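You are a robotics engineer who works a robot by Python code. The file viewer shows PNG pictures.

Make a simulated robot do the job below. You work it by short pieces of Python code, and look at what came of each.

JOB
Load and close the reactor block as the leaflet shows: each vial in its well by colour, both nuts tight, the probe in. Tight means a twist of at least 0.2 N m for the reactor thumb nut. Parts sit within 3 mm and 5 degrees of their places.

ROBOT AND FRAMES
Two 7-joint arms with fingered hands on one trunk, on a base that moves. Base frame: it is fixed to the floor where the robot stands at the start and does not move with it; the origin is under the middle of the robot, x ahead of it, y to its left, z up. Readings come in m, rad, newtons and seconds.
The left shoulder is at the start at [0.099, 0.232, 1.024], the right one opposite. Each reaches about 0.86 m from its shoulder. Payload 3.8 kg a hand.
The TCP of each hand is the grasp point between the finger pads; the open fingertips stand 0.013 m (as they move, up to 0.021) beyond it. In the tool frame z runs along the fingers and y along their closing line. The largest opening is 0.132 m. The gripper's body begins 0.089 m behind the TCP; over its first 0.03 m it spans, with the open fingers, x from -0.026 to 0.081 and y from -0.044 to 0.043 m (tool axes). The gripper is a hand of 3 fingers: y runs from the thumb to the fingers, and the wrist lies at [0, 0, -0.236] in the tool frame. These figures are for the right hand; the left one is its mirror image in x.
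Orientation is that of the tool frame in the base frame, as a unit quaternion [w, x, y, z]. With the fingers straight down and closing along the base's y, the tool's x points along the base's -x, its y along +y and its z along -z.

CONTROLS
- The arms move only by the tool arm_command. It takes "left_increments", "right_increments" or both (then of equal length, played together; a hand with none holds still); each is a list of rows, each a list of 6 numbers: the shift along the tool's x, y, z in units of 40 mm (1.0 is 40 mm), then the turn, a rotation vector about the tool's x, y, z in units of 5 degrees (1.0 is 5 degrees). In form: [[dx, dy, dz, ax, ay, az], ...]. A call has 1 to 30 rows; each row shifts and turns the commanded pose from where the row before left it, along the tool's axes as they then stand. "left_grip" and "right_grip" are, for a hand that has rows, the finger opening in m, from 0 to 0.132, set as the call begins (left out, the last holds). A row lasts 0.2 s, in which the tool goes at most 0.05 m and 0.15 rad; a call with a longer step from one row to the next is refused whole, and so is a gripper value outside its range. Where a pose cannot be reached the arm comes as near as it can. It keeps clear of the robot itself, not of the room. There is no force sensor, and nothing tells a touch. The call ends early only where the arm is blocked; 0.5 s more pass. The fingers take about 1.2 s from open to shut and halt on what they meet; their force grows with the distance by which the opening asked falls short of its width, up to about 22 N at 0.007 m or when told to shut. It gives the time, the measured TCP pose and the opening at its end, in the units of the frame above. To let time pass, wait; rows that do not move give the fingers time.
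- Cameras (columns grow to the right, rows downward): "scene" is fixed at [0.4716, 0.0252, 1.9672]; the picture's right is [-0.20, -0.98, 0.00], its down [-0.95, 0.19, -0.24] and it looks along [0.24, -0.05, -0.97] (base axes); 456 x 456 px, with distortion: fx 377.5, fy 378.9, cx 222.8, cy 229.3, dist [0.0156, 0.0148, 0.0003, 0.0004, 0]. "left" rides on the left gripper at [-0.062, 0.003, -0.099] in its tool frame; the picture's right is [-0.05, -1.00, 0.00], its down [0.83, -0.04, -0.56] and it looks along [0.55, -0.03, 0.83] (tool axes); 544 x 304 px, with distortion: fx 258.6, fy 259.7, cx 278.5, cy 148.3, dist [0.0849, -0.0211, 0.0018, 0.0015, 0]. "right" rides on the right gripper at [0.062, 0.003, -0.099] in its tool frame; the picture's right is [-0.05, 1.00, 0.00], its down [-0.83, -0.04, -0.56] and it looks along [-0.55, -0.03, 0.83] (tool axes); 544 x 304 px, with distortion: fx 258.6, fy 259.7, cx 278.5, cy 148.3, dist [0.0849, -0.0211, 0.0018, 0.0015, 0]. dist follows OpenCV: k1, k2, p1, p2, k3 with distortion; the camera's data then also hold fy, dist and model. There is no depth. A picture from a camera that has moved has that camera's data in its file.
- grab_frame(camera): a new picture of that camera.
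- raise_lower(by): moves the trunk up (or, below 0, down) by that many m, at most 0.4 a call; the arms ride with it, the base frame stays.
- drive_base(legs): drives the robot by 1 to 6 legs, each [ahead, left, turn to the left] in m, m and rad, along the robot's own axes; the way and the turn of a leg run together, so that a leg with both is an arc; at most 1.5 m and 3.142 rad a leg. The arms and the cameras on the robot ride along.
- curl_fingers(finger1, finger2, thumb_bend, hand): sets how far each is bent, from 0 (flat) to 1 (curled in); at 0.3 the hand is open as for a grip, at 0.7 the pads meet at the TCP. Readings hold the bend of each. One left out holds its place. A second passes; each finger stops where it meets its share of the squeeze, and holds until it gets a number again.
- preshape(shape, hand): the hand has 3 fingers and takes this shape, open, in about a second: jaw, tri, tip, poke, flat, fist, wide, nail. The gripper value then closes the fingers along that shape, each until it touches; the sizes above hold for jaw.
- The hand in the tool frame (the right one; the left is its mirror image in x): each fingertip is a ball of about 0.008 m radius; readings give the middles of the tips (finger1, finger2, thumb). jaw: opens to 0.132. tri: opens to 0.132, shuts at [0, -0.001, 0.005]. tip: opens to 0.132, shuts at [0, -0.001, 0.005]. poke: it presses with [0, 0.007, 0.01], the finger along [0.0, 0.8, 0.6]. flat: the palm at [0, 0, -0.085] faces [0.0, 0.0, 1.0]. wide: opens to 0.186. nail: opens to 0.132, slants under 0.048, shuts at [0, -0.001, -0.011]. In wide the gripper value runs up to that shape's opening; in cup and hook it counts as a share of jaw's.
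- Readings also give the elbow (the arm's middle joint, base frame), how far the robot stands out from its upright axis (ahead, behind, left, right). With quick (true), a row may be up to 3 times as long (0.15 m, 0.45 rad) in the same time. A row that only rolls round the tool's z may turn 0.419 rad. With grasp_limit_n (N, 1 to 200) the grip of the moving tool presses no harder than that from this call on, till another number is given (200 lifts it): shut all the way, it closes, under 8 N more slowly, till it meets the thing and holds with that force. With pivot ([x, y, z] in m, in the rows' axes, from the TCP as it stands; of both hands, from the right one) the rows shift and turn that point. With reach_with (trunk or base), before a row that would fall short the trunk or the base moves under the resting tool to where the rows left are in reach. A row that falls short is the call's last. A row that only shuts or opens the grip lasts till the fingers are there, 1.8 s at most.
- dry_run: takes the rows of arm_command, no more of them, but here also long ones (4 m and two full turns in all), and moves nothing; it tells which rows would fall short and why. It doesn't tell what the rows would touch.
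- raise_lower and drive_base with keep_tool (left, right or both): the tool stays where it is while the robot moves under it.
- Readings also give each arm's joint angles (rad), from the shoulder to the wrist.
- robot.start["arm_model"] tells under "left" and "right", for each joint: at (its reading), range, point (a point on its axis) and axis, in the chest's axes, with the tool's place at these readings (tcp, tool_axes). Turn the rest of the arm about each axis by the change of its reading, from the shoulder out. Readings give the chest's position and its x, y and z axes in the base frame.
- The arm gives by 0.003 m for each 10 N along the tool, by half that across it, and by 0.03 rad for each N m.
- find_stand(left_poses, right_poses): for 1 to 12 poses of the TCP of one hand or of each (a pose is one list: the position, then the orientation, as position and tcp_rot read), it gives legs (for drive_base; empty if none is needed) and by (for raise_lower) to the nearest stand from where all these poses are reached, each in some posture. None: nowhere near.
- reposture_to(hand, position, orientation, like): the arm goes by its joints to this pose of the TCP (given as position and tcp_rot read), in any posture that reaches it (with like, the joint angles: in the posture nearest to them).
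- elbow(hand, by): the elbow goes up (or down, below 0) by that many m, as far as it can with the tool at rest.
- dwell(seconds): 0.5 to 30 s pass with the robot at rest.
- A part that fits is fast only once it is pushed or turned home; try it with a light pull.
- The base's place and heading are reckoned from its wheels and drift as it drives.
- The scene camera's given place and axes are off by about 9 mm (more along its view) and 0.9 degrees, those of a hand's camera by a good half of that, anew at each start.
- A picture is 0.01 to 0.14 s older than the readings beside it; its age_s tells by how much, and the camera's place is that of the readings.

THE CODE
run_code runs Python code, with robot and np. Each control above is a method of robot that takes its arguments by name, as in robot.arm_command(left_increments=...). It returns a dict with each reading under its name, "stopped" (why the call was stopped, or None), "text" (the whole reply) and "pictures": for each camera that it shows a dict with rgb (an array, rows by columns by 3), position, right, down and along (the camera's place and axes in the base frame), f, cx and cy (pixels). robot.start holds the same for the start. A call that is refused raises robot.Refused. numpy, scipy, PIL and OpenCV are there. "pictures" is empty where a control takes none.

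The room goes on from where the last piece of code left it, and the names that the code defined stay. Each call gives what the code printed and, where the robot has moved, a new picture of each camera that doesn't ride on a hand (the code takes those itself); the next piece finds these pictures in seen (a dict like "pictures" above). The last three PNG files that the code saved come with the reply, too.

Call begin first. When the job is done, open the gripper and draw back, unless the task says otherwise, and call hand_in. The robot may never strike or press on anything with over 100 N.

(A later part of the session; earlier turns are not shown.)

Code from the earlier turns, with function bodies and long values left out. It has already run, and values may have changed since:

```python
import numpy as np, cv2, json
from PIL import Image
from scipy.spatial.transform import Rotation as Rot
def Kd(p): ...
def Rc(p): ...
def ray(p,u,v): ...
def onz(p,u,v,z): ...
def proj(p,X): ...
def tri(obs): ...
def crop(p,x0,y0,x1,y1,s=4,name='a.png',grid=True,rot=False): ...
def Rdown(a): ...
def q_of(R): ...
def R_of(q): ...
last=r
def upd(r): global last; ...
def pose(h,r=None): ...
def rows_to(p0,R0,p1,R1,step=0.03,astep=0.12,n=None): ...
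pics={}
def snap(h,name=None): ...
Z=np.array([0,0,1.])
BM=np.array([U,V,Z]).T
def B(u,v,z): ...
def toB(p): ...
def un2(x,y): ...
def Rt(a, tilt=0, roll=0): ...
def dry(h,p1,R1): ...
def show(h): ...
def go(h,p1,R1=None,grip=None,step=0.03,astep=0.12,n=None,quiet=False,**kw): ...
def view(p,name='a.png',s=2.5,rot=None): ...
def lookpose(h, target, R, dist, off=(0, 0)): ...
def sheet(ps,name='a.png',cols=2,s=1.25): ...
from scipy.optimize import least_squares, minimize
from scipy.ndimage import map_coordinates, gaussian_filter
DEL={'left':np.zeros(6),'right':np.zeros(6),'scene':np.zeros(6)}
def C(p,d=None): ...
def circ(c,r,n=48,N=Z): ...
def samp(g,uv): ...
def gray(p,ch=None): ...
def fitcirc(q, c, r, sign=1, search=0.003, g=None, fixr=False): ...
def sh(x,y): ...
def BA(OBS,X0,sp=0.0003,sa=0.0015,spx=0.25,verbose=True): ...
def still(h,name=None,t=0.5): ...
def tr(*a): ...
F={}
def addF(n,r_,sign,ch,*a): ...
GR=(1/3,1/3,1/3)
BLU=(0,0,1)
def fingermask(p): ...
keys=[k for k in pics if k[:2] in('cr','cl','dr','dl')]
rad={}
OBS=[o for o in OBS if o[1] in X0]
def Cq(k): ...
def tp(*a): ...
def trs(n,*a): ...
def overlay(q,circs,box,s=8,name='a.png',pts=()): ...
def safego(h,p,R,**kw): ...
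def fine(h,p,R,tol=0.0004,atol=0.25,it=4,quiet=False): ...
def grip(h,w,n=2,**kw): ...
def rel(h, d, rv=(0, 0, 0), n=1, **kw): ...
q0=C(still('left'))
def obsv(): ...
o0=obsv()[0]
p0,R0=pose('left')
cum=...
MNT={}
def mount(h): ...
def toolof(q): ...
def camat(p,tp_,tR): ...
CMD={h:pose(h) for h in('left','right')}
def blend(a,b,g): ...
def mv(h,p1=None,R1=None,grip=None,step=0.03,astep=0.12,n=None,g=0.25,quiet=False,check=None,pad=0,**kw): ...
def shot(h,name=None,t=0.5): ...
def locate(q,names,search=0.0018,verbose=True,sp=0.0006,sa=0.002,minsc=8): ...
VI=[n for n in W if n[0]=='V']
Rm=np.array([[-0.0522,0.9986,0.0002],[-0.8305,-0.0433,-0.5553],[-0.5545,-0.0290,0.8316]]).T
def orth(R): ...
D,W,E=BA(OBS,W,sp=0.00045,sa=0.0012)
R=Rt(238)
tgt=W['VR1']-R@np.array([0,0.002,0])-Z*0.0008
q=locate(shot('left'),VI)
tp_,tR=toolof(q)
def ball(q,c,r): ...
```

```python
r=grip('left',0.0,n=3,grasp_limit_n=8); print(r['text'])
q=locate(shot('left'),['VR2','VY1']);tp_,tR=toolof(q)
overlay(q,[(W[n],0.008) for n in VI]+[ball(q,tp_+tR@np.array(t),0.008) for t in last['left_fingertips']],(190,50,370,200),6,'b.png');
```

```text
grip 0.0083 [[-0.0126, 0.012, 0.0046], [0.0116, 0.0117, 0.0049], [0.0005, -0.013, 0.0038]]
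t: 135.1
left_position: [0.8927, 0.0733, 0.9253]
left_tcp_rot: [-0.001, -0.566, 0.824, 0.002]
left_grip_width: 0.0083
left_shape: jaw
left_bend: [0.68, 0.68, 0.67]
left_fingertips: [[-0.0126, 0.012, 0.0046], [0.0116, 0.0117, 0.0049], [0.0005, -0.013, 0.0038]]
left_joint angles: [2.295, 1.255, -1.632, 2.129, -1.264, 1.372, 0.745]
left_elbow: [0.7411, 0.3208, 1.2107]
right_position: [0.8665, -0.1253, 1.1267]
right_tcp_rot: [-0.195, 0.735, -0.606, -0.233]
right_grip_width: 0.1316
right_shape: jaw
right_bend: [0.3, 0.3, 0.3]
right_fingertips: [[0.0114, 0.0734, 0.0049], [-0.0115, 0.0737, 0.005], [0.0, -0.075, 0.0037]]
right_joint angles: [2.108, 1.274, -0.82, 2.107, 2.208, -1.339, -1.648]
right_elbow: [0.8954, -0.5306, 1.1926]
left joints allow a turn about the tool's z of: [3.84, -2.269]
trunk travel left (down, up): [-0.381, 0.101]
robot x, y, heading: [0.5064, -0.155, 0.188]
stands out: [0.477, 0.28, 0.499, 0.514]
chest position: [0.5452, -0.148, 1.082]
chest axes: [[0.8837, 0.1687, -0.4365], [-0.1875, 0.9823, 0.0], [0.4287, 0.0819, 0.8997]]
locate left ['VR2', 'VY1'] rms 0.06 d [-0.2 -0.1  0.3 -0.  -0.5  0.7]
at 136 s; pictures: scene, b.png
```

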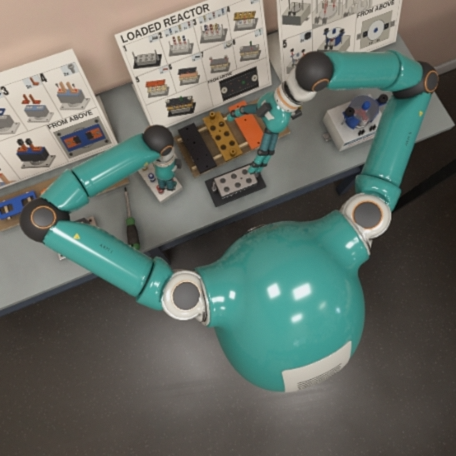

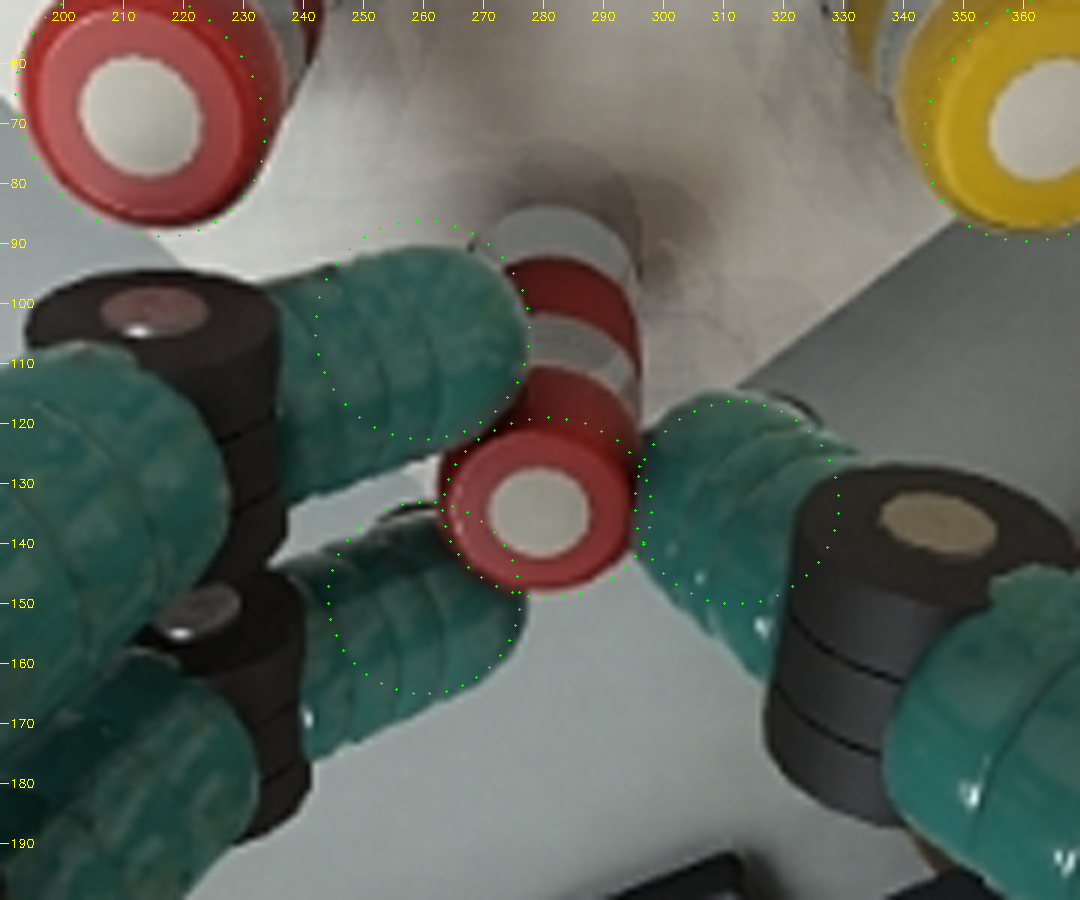

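```python
p,R=CMD['left']
mv('left',p+Z*0.03,step=0.006)
mv('left',p+Z*0.105,step=0.02)
a=shot('left')
R=Rt(255,-18); p=lookpose('right',B(0.825,-0.26,0.925),R,0.235); print(toB(p))
mv('right',p+Z*0.05,R); mv('right',p,R)
b=shot('right')
sheet([a,b],cols=1,s=2); show('right')
```

```text
left at [ 0.8921 -0.0963  0.9545] err [ 0.8  0.4 -0.3] deg [0.12 0.15 0.06] w 0.0076
left at [ 0.889  -0.0962  1.0308] err [-2.2  0.4  1. ] deg [-0.01  0.06  0.14] w 0.0076
[ 0.797  -0.3507  0.9954]
right at [ 0.7962 -0.3523  1.0442] err [-0.8 -1.6 -1.2] deg [-0.02  0.33  0.06] w 0.1316
right at [ 0.7961 -0.351   0.9946] err [-0.9 -0.3 -0.8] deg [-0.35 -0.02  0.08] w 0.1316
right uvz [ 0.7962 -0.3507  0.995 ] x [-0.2451 -0.9213 -0.302 ] z [ 0.0783  0.2917 -0.9533] w 0.1316 j [2.049, 1.379, -0.984, 2.45, 1.99, -1.37, -1.276]
at 141 s; pictures: scene, a.png
```

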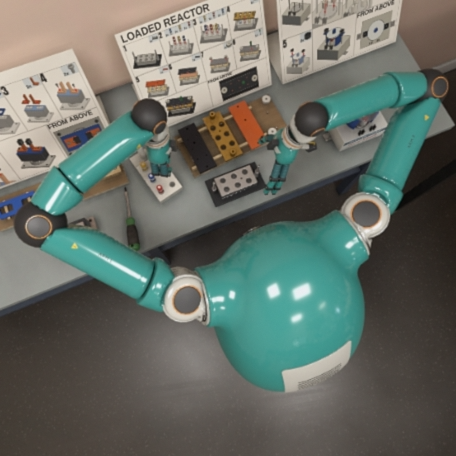

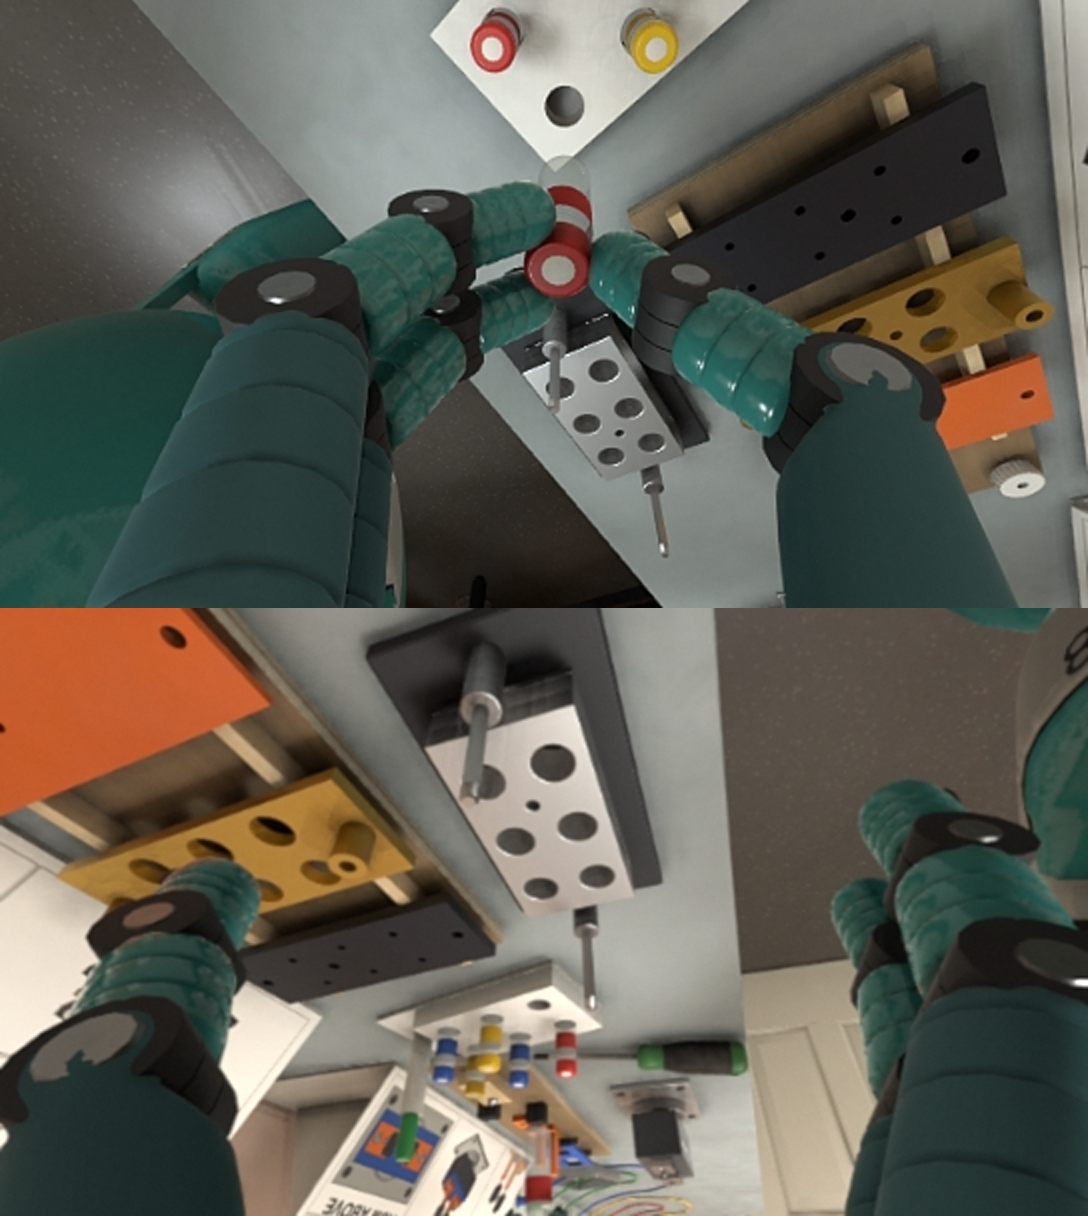

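```python
R=Rt(295,-20); p=lookpose('right',B(0.825,-0.275,0.93),R,0.26); print(toB(p))
mv('right',p,R)
R=Rt(270); off=R@np.array([0,0.0027,0])
mv('left',W['BL']-off+Z*0.135,R)
mv('left',W['BL']-off+Z*0.075,R,step=0.015)
BLK=['P','FR','FM','FL','BR','BM','BL']
a=locate(shot('left'),BLK);b=locate(shot('right'),BLK+['Y1','Y2','Yn'])
sheet([a,b],cols=1,s=2)
def boxat(q,X,w,h):
    x,y=proj(q,X)[0]; x0=int(np.clip(x-w/2,0,544-w));y0=int(np.clip(y-h/2,0,304-h)); return (x0,y0,x0+w,y0+h)
tp_,tR=toolof(a); top=tp_+off
cs=[(W['BL'],0.009),(top,0.008),(top-Z*0.06,0.008)]
Image.fromarray(np.hstack([overlay(q,cs,boxat(q,top-Z*0.04,70,110),9,None) for q in(a,b)])).save('b.png')
```

```text
[ 0.8707 -0.3832  1.0119]
right at [ 0.8695 -0.383   1.012 ] err [-1.2  0.2  0.1] deg [0.11 0.11 0.11] w 0.1316
left at [ 0.8407 -0.2391  1.0307] err [-0.2  0.4 -0.6] deg [ 0.15 -0.18 -0.42] w 0.0076
left at [ 0.8409 -0.2389  0.9713] err [ 0.1  0.5 -0. ] deg [-0.18 -0.15 -0.01] w 0.0076
locate left ['FL', 'BL'] rms 0.05 d [ 0.1  0.  -0.1 -0.   0.1  0.1]
locate right ['P', 'FR', 'FM', 'FL', 'BR', 'BM', 'BL', 'Y1', 'Y2', 'Yn'] rms 0.14 d [-0.6  0.1  1.6  0.2 -1.  -0.9]
at 147 s; pictures: scene, a.png, b.png
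```

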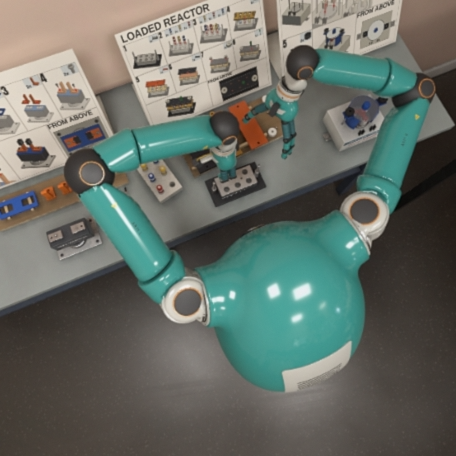

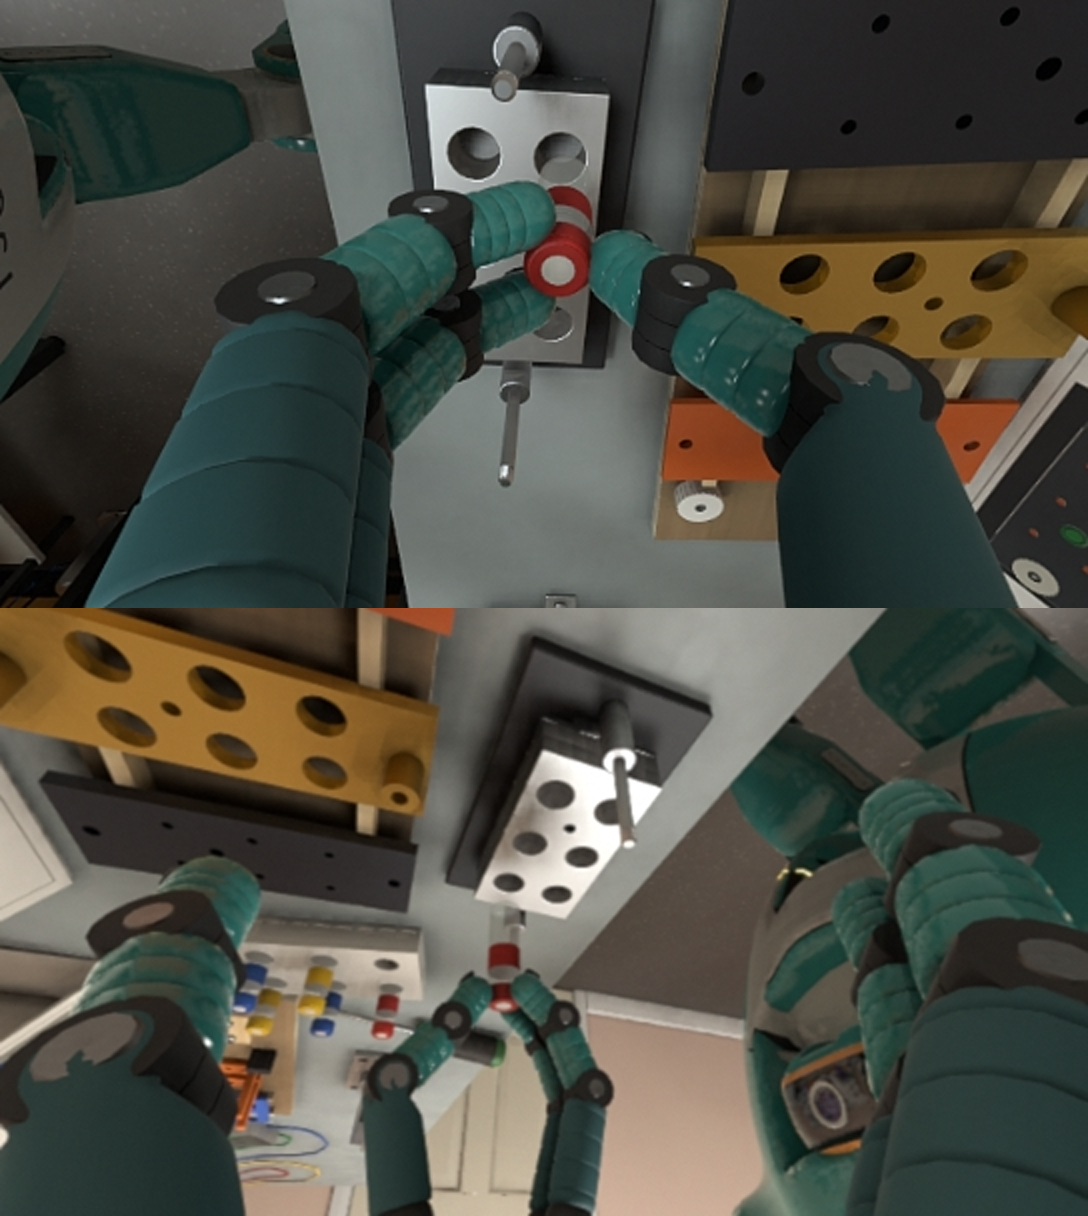

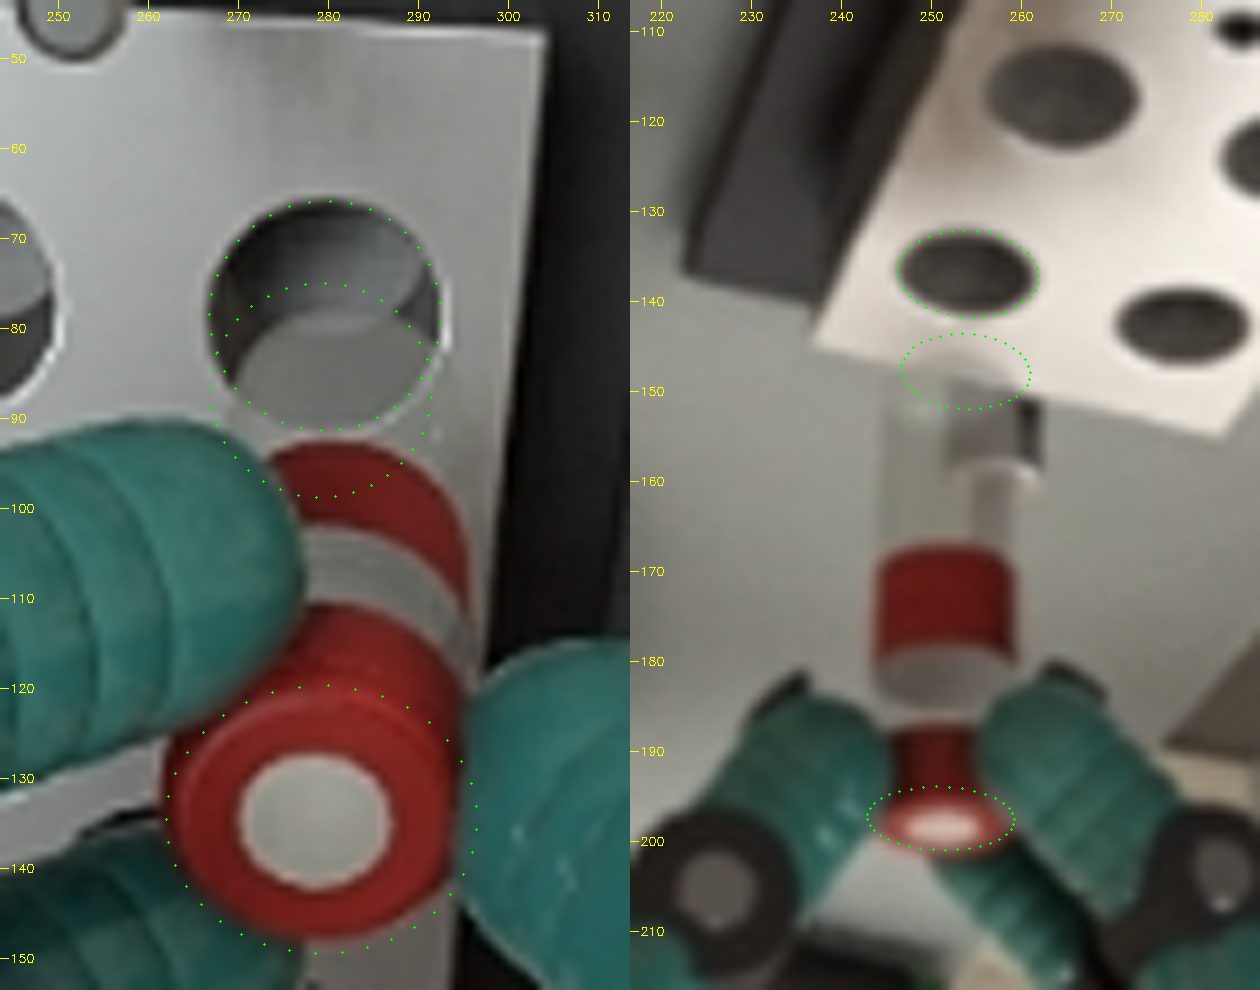

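```python
COL={'R':(1,-.5,-.5),'Y':(.5,.5,-1),'B':(-.6,-.4,1)}
DISC={'R':(0,.5,.5),'Y':(0,0,1),'B':(1,0,0)}
def teal(p):
    im=p['rgb'].astype(int)
    m=((im[...,1]-im[...,0]>14)&(im[...,1]>im[...,2]-12)).astype(np.uint8)
    m=cv2.morphologyEx(m,cv2.MORPH_OPEN,np.ones((3,3)))
    return cv2.dilate(m,np.ones((5,5))).astype(float)
def arc(q,c,ax,r,span=75,n=21):
    v=q['position']-c; e1=v-ax*(v@ax); e1/=np.linalg.norm(e1); e2=np.cross(ax,e1)
    t=np.radians(np.linspace(-span,span,n)); return c+r*(np.outer(np.cos(t),e1)+np.outer(np.sin(t),e2))
def curve_resp(g,uv,inside,m=None,h=0.7):
    t=np.gradient(uv,axis=0); nn=np.c_[t[:,1],-t[:,0]]; nn/=np.linalg.norm(nn,axis=1)[:,None]
    nn*=np.sign(((inside-uv)*nn).sum(1))[:,None]
    d=samp(g,uv+h*nn)-samp(g,uv-h*nn)
    w=np.ones(len(uv)) if m is None else 1-samp(m,uv)
    return d,w,nn
def edge_pts(g,uv,inside,m,rng=2.5,thr=6):
    _,w,nn=curve_resp(g,uv,inside,m); s=np.arange(-rng,rng+.01,0.1)
    D=np.array([samp(g,uv+(x+.6)*nn)-samp(g,uv+(x-.6)*nn) for x in s])
    D=gaussian_filter(D,(3,0),mode='nearest'); i=D.argmax(0); e=uv+s[i][:,None]*nn
    ok=(D.max(0)>thr)&(i>0)&(i<len(s)-1)&(w>0.9)&(uv.min(1)>2)&(uv[:,0]<541)&(uv[:,1]<301)
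    return e,nn,ok
VG=dict(r=0.0083,d2=0.033,d1=0.021,rd=0.0039,L=0.056)
def vcurves(q,top,ax,G):
    v=q['position']-top; e1=v-ax*(v@ax); dh=np.linalg.norm(e1); e1/=dh; e2=np.cross(ax,e1)
    cs=[('disc',circ(top,G['rd'],20,ax),top)]
    mid=top-ax*(G['d1']+G['d2'])/2
    cs.append(('band',arc(q,top-ax*G['d2'],ax,G['r']),top-ax*(G['d2']-0.004)))
    a=np.arccos(min(1,G['r']/dh)); ds=np.linspace(G['d1']+0.002,G['d2']-0.001,7)
    for s in(1,-1): cs.append(('side',top-np.outer(ds,ax)+G['r']*(np.cos(a)*e1+s*np.sin(a)*e2),mid))
    return cs
def fitvial(qs,top0,col,ax0=Z,G=None,sz=0.0007,freeG=False,sax=0.2):
    G=dict(G or VG); x=np.zeros(8)
    im=[(gray(q,DISC[col]),gray(q,COL[col]),teal(q)) for q in qs]
    def un(x):
        ax=ax0+np.array([x[3],x[4],0])*1e-2; ax=ax/np.linalg.norm(ax); g=dict(G)
        if freeG: g['r']+=x[5]*1e-3; g['d2']+=x[6]*1e-3; g['rd']+=x[7]*1e-3
        return top0+x[:3]*1e-3,ax,g
    for it,rng in enumerate((4,2.5,1.5,1.5)):
        top,ax,g=un(x); ed=[]
        for q,(g0,g1,m) in zip(qs,im):
            ed.append([edge_pts(g0 if k=='disc' else g1,proj(q,P),proj(q,ins)[0],None if k=='disc' else m,rng) for k,P,ins in vcurves(q,top,ax,g)])
        def f(x):
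            top,ax,g=un(x); out=[]
            for q,es in zip(qs,ed):
                for (k,P,ins),(e,nn,ok) in zip(vcurves(q,top,ax,g),es): out.append((((proj(q,P)-e)*nn).sum(1))[ok]/0.3)
            out.append([x[0]/5,x[1]/5,x[2]*1e-3/sz*3,x[3]*1e-2/sax*3,x[4]*1e-2/sax*3,x[5]/1,x[6]/5,x[7]/1]); return np.concatenate(out)
        res=least_squares(f,x,loss='soft_l1',f_scale=1); x=res.x
    top,ax,g=un(x); return top,ax,g,float(np.sqrt(np.mean(res.fun[:-8]**2))*0.3),len(res.fun)-8
for n,ks in [('VR1',['dl0','dl4','dl5']),('VR2',['dl0','dl4','dl5']),('VB1',['dl0','dl4']),('VY1',['dl0','dl4','dl5'])]:
    t,ax,g,rms,N=fitvial([Cq(k) for k in ks],W[n],n[1],freeG=True,sax=0.01); print(n,toB(t-W[n])*1e3,toB(ax),g,rms,N)
t,ax,g,rms,N=fitvial([a,b],top,'R',freeG=True,sz=0.003); print(toB(t-top)*1e3,toB(ax),g,rms,N)
```

```text
VR1 [-0.015   0.0313  0.0156] [ 0.0012 -0.0001  1.    ] {'r': np.float64(0.008701391977430582), 'd2': np.float64(0.029430342519401416), 'd1': 0.021, 'rd': np.float64(0.00391881495447661), 'L': 0.056} 0.1838176851945498 146
VR2 [-0.0473  0.0071  0.0978] [ 0.0026 -0.0005  1.    ] {'r': np.float64(0.008618249917125342), 'd2': np.float64(0.029779159305329622), 'd1': 0.021, 'rd': np.float64(0.003913719521930212), 'L': 0.056} 0.15080302047309468 142
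VB1 [-0.0237 -0.0366 -0.0296] [ 0.0032 -0.0006  1.    ] {'r': np.float64(0.00854486090327044), 'd2': np.float64(0.029872884004045083), 'd1': 0.021, 'rd': np.float64(0.003907478832581913), 'L': 0.056} 0.18829560535038342 108
VY1 [ 0.0005 -0.0058  0.0829] [-0.0006 -0.0001  1.    ] {'r': np.float64(0.008707978943262985), 'd2': np.float64(0.029202022744456387), 'd1': 0.021, 'rd': np.float64(0.003790496801313792), 'L': 0.056} 0.19258974410788346 152
[-0.3513  0.5246  0.6433] [-0.048  -0.0006  0.9988] {'r': np.float64(0.007935963667007877), 'd2': np.float64(0.030719728463591344), 'd1': 0.021, 'rd': np.float64(0.003914007156496329), 'L': 0.056} 0.2530849563672055 96
at 147 s; pictures: none, as the robot has not moved
```

```python
VG=dict(r=0.0084,d2=0.030,d1=0.018,rd=0.0039,L=0.056)
def vshow(qs,t,ax,well=None,name='b.png'):
    cs=[(t,0.0039,ax),(t-ax*VG['d2'],VG['r'],ax),(t-ax*VG['L'],VG['r'],ax)]+([(W[well],0.009)] if well else [])
    Image.fromarray(np.hstack([overlay(q,cs,boxat(q,t-Z*0.035,60,100),10,None) for q in qs])).save(name)
for qs in([a],[b],[a,b]):
    t,ax,g,rms,N=fitvial(qs,top,'R',sz=0.001); print(toB(t-top)*1e3,toB(ax),'bottom',toB(t-ax*VG['L']-W['BL'])*1e3,rms,N)
vshow([a,b],t,ax,'BL')
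```

```text
[-0.3379  0.2824  0.2262] [-0.0391  0.004   0.9992] bottom [ 1.4909 -0.0462 19.5636] 0.2723288042049282 39
[-0.501   1.1025  0.1924] [-0.048   0.0125  0.9988] bottom [ 1.8293  0.295  19.5556] 0.3752541605560628 54
[-0.3362  0.4565  0.5322] [-0.0401  0.006   0.9992] bottom [ 1.5497  0.0138 19.8724] 0.33476658219745575 93
at 147 s; pictures: b.png
```

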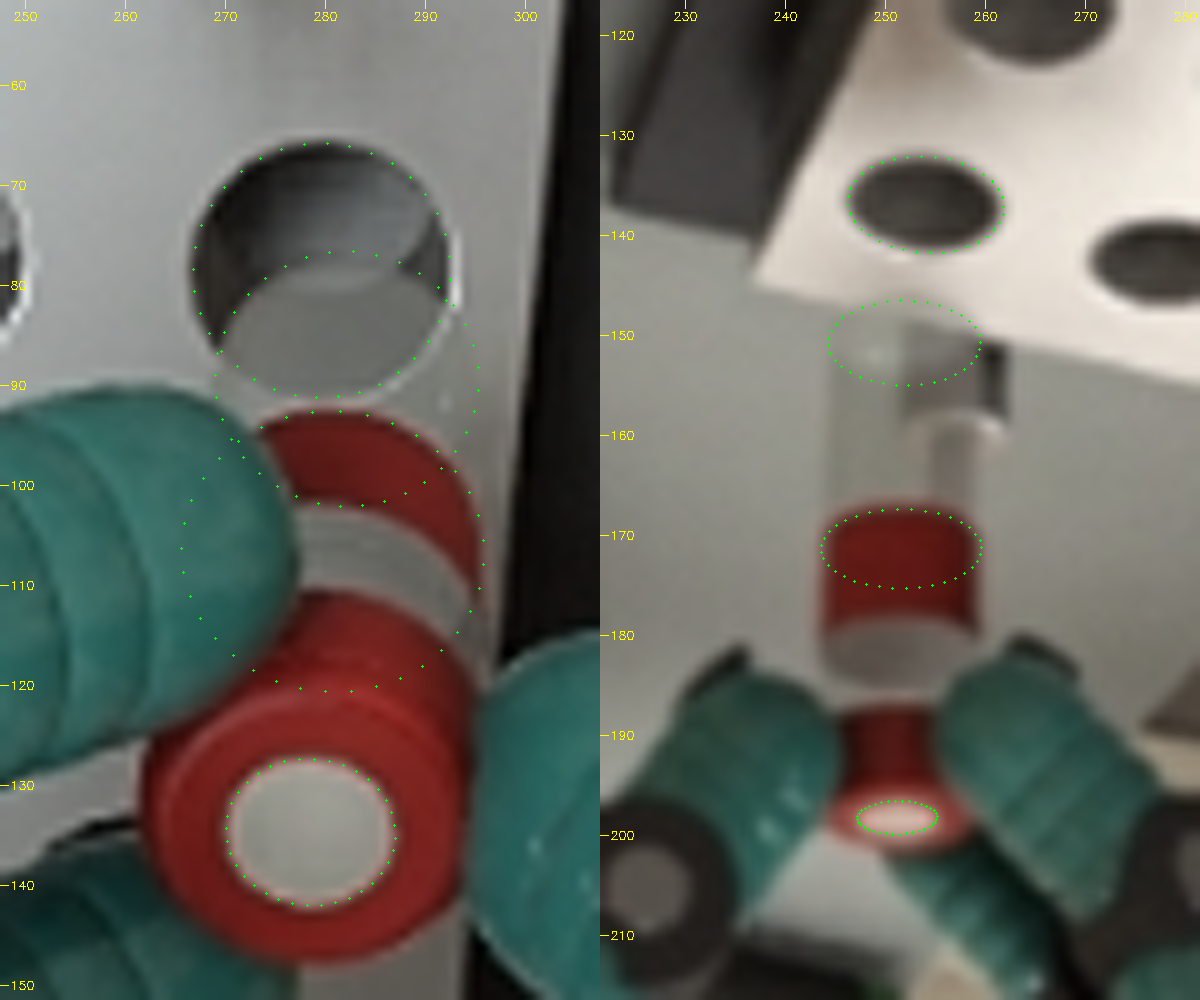

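```python
def align_R(ax,to=Z):
    c=np.cross(ax,to); s=np.linalg.norm(c)
    return np.eye(3) if s<1e-9 else Rot.from_rotvec(c/s*np.arcsin(s)).as_matrix()
def vial_goal(a,t,ax,dest):
    tp_,tR=toolof(a); A=align_R(ax); bot=t-ax*VG['L']
    return dest+A@(tp_-bot),A@tR
CMD['left']=toolof(a)
p,R=vial_goal(a,t,ax,W['BL']+Z*0.004)
mv('left',p,R,step=0.006,g=0)
def vmeas(col,well,top,ax0=Z,use_b=True,show_=True):
    a=locate(shot('left'),BLKF,verbose=False);b=locate(shot('right'),BLKF+['Y1','Y2','Yn'],verbose=False)
    for qs in([b],[a],[a,b]):
        t,ax,g,rms,N=fitvial(qs,top,col,ax0,sz=0.001); print(len(qs),qs[0]['h'],'top',np.round(toB(t-W[well])*1e3,2),'ax',toB(ax)[:2],'bottom',np.round(toB(t-ax*VG['L']-W[well])*1e3,2),round(rms,2),N)
    if show_: vshow([a,b],t,ax,well)
    return a,b,t,ax
BLKF=list(BLK)
a,b,t,ax=vmeas('R','BL',W['BL']+Z*0.060)
overlay(Cq('dr7'),[(W['FR']-Z*0.018,0.0088),(W['FL']-Z*0.018,0.0088),(W['BR']-Z*0.022,0.0088),(W['BL']-Z*0.022,0.0088)],(220,85,350,165),9,'c.png');
```

```text
left at [ 0.8404 -0.2397  0.9563] err [-0.7  0.2  0.7] deg [-0.01 -0.02  0.  ] w 0.0076
no features
1 right top [ 0.44 -0.48 59.92] ax [ 0.0231 -0.0114] bottom [-0.86  0.16  3.93] 0.47 52
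1 left top [ 0.35  0.43 60.14] ax [ 0.0241 -0.018 ] bottom [-0.99  1.44  4.17] 0.16 37
2 left top [ 0.34  0.09 59.55] ax [ 0.0229 -0.0213] bottom [-0.94  1.28  3.57] 0.36 89
at 149 s; pictures: scene, b.png, c.png
```

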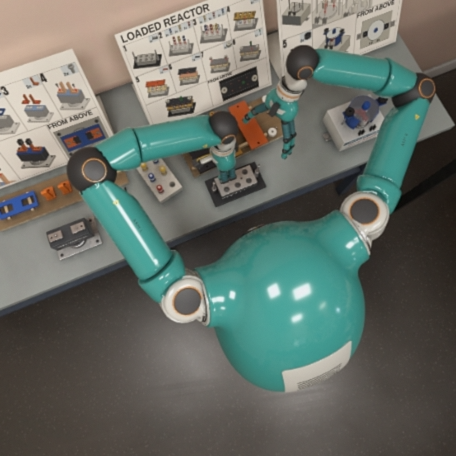

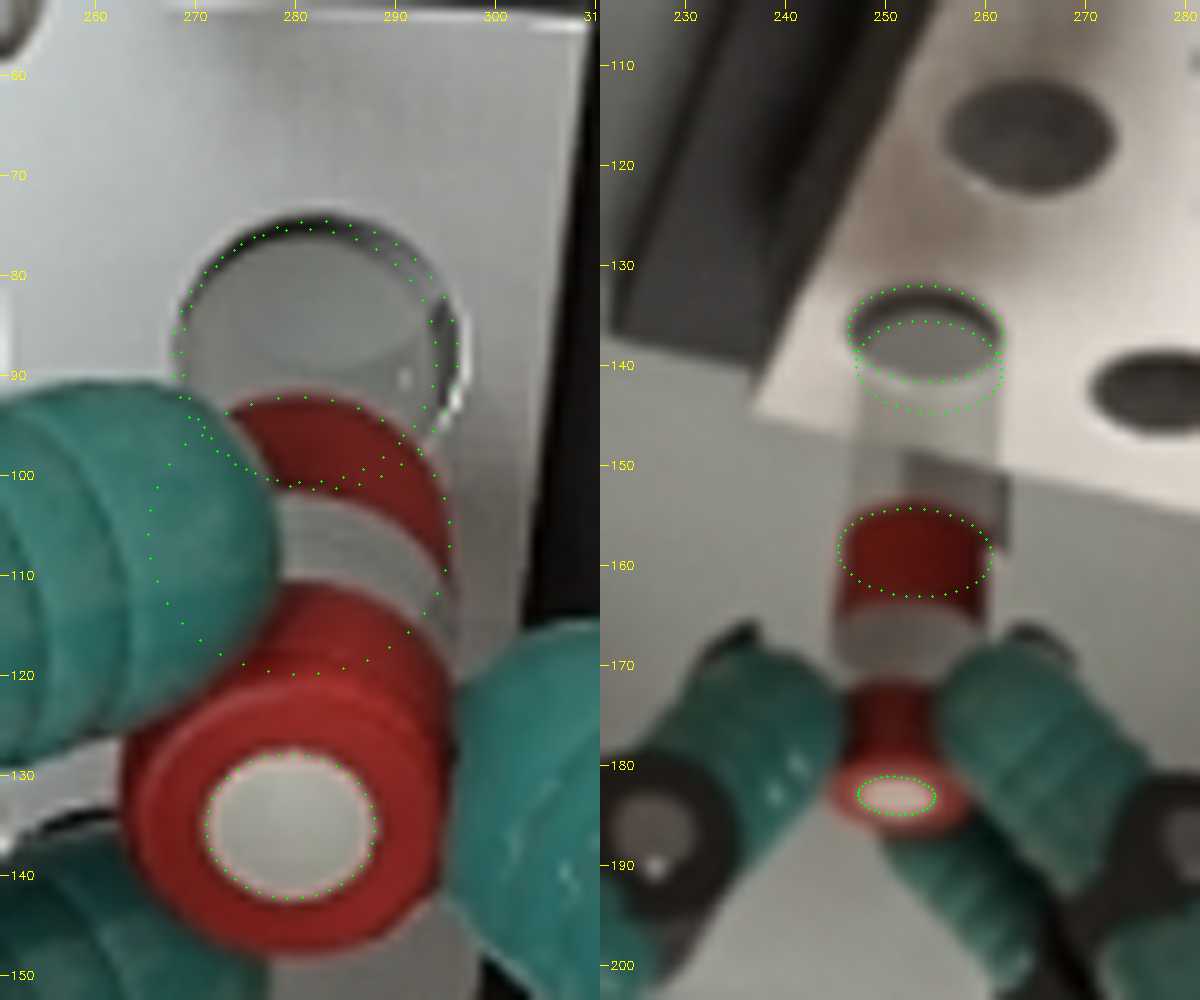

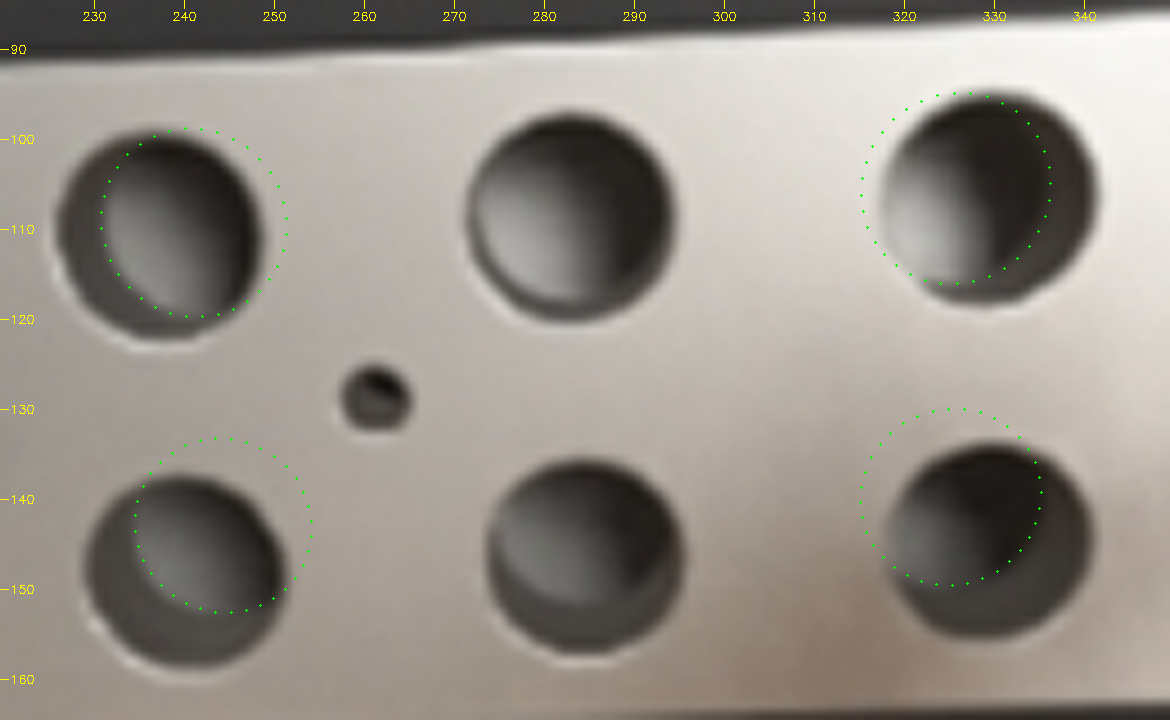

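```python
def locate2(q,names,lines=(),verbose=True,sp=0.0006,sa=0.0015,extra_mask=None):
    m=teal(q); im=q['rgb'].astype(int)
    if extra_mask is not None: m=np.maximum(m,extra_mask)
    cur=[]
    for n in names:
        f_=F[n]
        if q['along']@(W[n]-q['position'])<0.04: continue
        cur.append((circ(W[n],f_['r'],32),W[n],-f_['sign'],f_['ch']))
    for A_,B_,ins,sg,ch in lines: cur.append((np.linspace(A_,B_,26)[1:-1],ins,sg,ch))
    gs={c[3]:gray(q,c[3]) for c in cur}; d=np.zeros(6)
    cur=[c for c in cur if (((c[0]-q['position'])@q['along'])/np.linalg.norm(c[0]-q['position'],axis=1)).min()>0.55]
    for rng in(3,1.8,1.3):
        qq=C(q,d); es=[edge_pts(sg*gs[ch],proj(qq,P),proj(qq,ins)[0],m,rng,thr=12) for P,ins,sg,ch in cur]
        def f(d):
            qq=C(q,d); return np.concatenate([(((proj(qq,c[0])-e)*nn).sum(1))[ok]/0.6 for c,(e,nn,ok) in zip(cur,es)]+[d[:3]/sp,d[3:]/sa])
        res=least_squares(f,d,x_scale=1e-3,loss='soft_l1',f_scale=0.7); d=res.x
    if verbose: print('locate',q['h'],len(res.fun)-6,'med',round(float(np.median(np.abs(res.fun[:-6])))*0.6,2),'d',np.round(d*1e3,1))
    return C(q,d)
q7=Cq('dr7'); zt=0.8963
cn=[onz(q7,*c,zt) for c in [(207.4,92.3),(359,85.3),(357.2,162.2),(214.4,167.2)]]; print([toB(c) for c in cn])
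BC=np.mean([W[n] for n in BLK[1:]],0); bv=W['FL']+W['BL']-W['FR']-W['BR']; bv[2]=0; bv/=np.linalg.norm(bv); bu=np.cross(bv,Z); print(toB(BC),toB(bv))
print([((c-BC)@bu,(c-BC)@bv) for c in cn])
p,R=CMD['left']
mv('left',p+B(0.0009,-0.0006,-0.001),R,g=0)
p,R=CMD['left']
mv('left',p-Z*0.008,R,step=0.002,g=0)
a,b,t,ax=vmeas('R','BL',W['BL']+Z*0.051)
```

```text
[array([ 0.7928, -0.3333,  0.8963]), array([ 0.7932, -0.2172,  0.8963]), array([ 0.8534, -0.2173,  0.8963]), array([ 0.8529, -0.334 ,  0.8963])]
[ 0.823  -0.2754  0.8963] [0.003 1.    0.   ]
[(np.float64(-0.030039786270685535), np.float64(-0.057936174001856335)), (np.float64(-0.02994708268530326), np.float64(0.05813543543867174)), (np.float64(0.03024021218831123), np.float64(0.0582486009491175)), (np.float64(0.03009103205821419), np.float64(-0.05850409398979993))]
left at [ 0.843  -0.2403  0.9537] err [ 0.9  0.2 -0.9] deg [-0.01 -0.02  0.09] w 0.0079
left at [ 0.8423 -0.2401  0.9453] err [ 0.3  0.4 -1.3] deg [ 0.15 -0.03  0.09] w 0.0079
1 right top [ 1.48 -0.6  50.84] ax [ 0.0165 -0.0373] bottom [ 0.55  1.49 -5.12] 0.29 52
1 left top [ 1.45 -0.4  51.07] ax [ 0.0245 -0.0109] bottom [ 0.08  0.21 -4.91] 0.22 38
2 left top [ 1.44 -0.54 50.89] ax [ 0.0218 -0.0141] bottom [ 0.23  0.25 -5.09] 0.32 90
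at 152 s; pictures: scene, b.png
```

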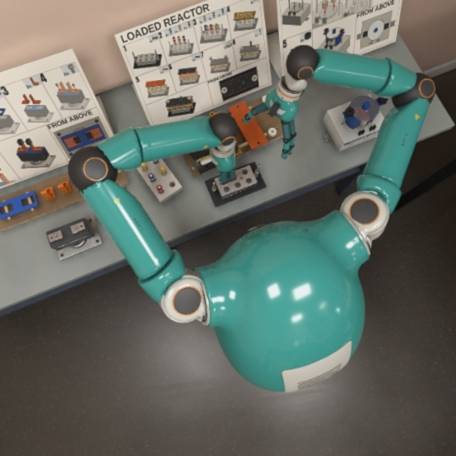

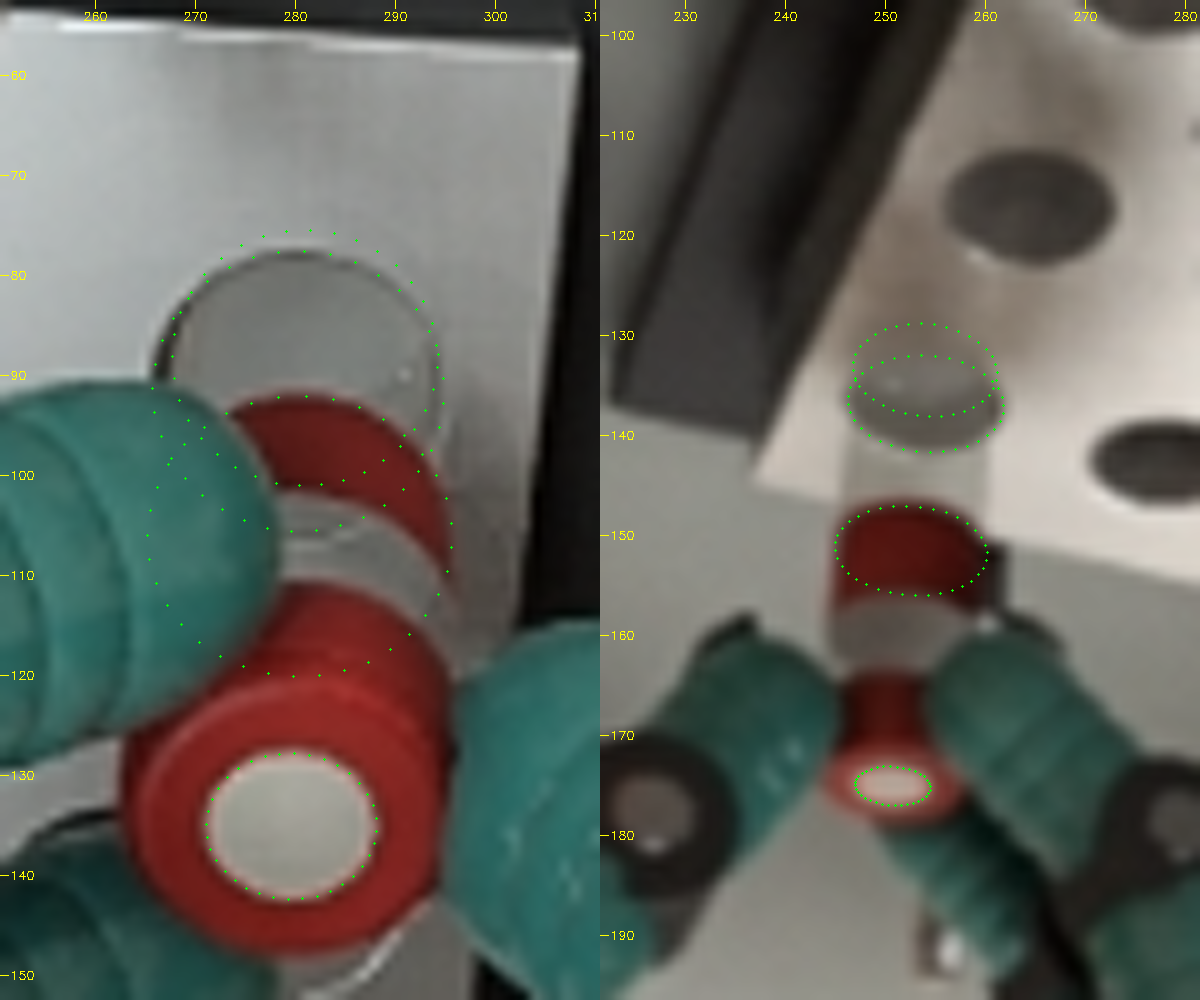

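```python
def blines():
    c=[BC+bu*i*0.0301+bv*j*0.0582 for i,j in((-1,-1),(-1,1),(1,1),(1,-1))]
    return [(c[i],c[(i+1)%4],BC,1,GR) for i in range(4)]
p,R=CMD['left']; d=W['BL']+Z*0.0365-t
mv('left',p+d,R,step=0.003,g=0)
a,b,t,ax=vmeas('R','BL',W['BL']+Z*0.0365)
```

```text
left at [ 0.8415 -0.2393  0.932 ] err [ 0.9  0.6 -0.3] deg [ 0.15 -0.03  0.09] w 0.008
1 right top [ 0.45  0.07 36.52] ax [ 0.0435 -0.0117] bottom [ -1.99   0.72 -19.42] 0.34 44
1 left top [ 0.39  0.16 36.88] ax [ 0.0183 -0.0222] bottom [ -0.64   1.4  -19.1 ] 0.26 38
2 left top [ 0.39 -0.03 36.56] ax [ 0.0205 -0.0247] bottom [ -0.76   1.36 -19.41] 0.37 83
at 154 s; pictures: scene, b.png
```

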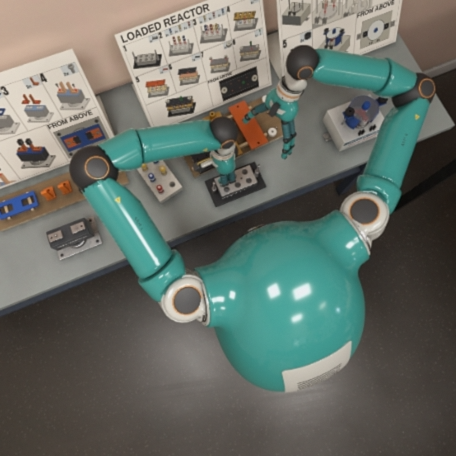

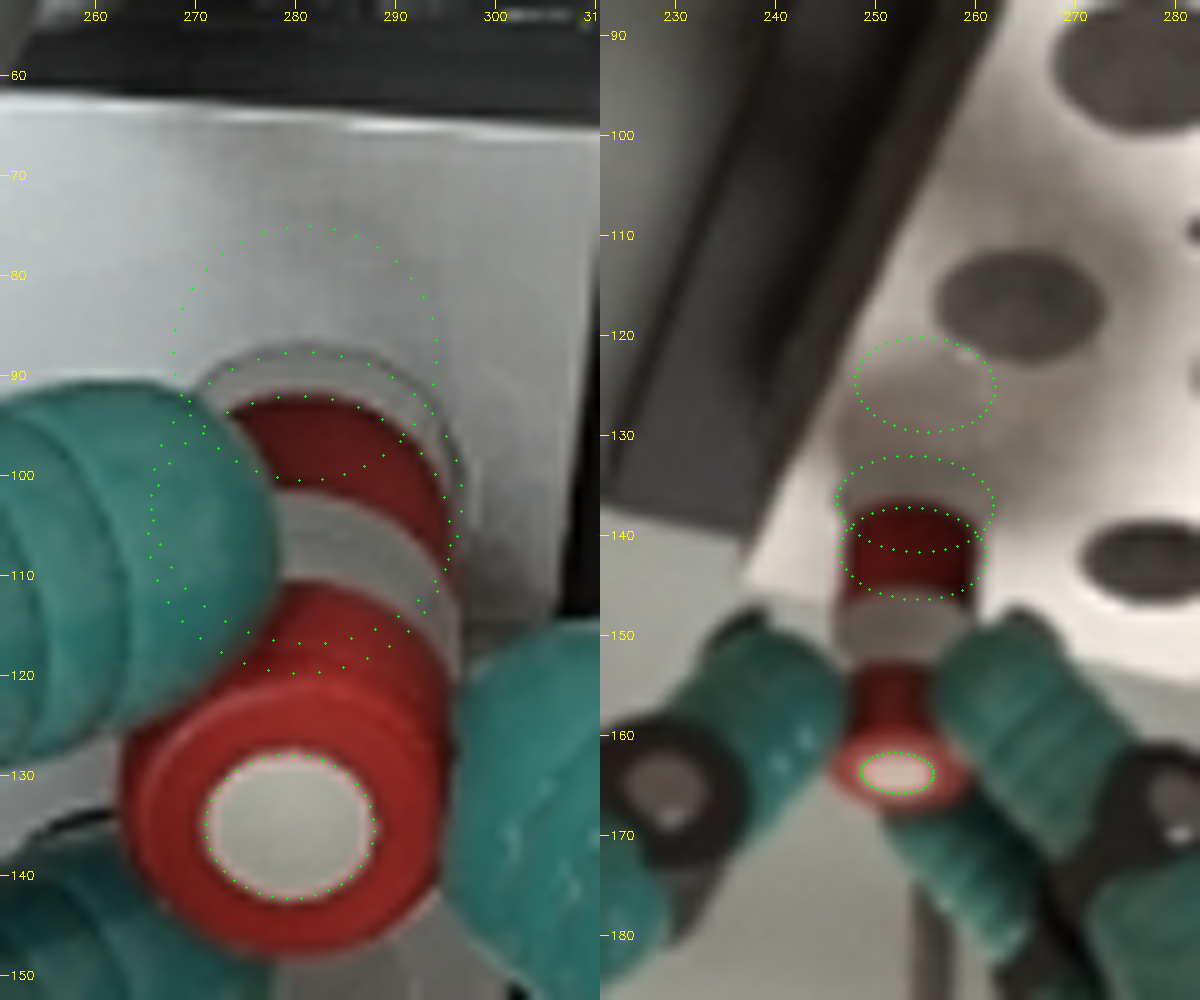

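```python
p,R=CMD['left']
mv('left',p-Z*0.0015,R,g=0)
grip('left',0.02,n=3)
p,R=CMD['left']
mv('left',p+Z*0.03,R,step=0.008)
a,b,t,ax=vmeas('R','BL',W['BL']+Z*0.035)
```

```text
left at [ 0.8403 -0.2402  0.9318] err [-0.4 -0.3  1. ] deg [ 0.14 -0.19 -0.  ] w 0.0081
grip 0.0211 [[-0.0127, 0.0185, 0.0048], [0.0118, 0.0186, 0.0054], [0.0003, -0.0194, 0.0042]]
left at [ 0.8405 -0.239   0.9608] err [-0.1  0.9  0. ] deg [ 0.07 -0.11  0.16] w 0.0212
1 right top [-0.97  2.52 34.92] ax [-0.001   0.0197] bottom [ -0.91   1.41 -21.07] 0.36 52
1 left top [-0.34  1.06 36.2 ] ax [ 0.0012 -0.0125] bottom [ -0.41   1.76 -19.79] 0.29 48
2 left top [-0.39  0.93 35.88] ax [ 0.001  -0.0124] bottom [ -0.45   1.63 -20.12] 0.36 100
at 158 s; pictures: scene, b.png
```

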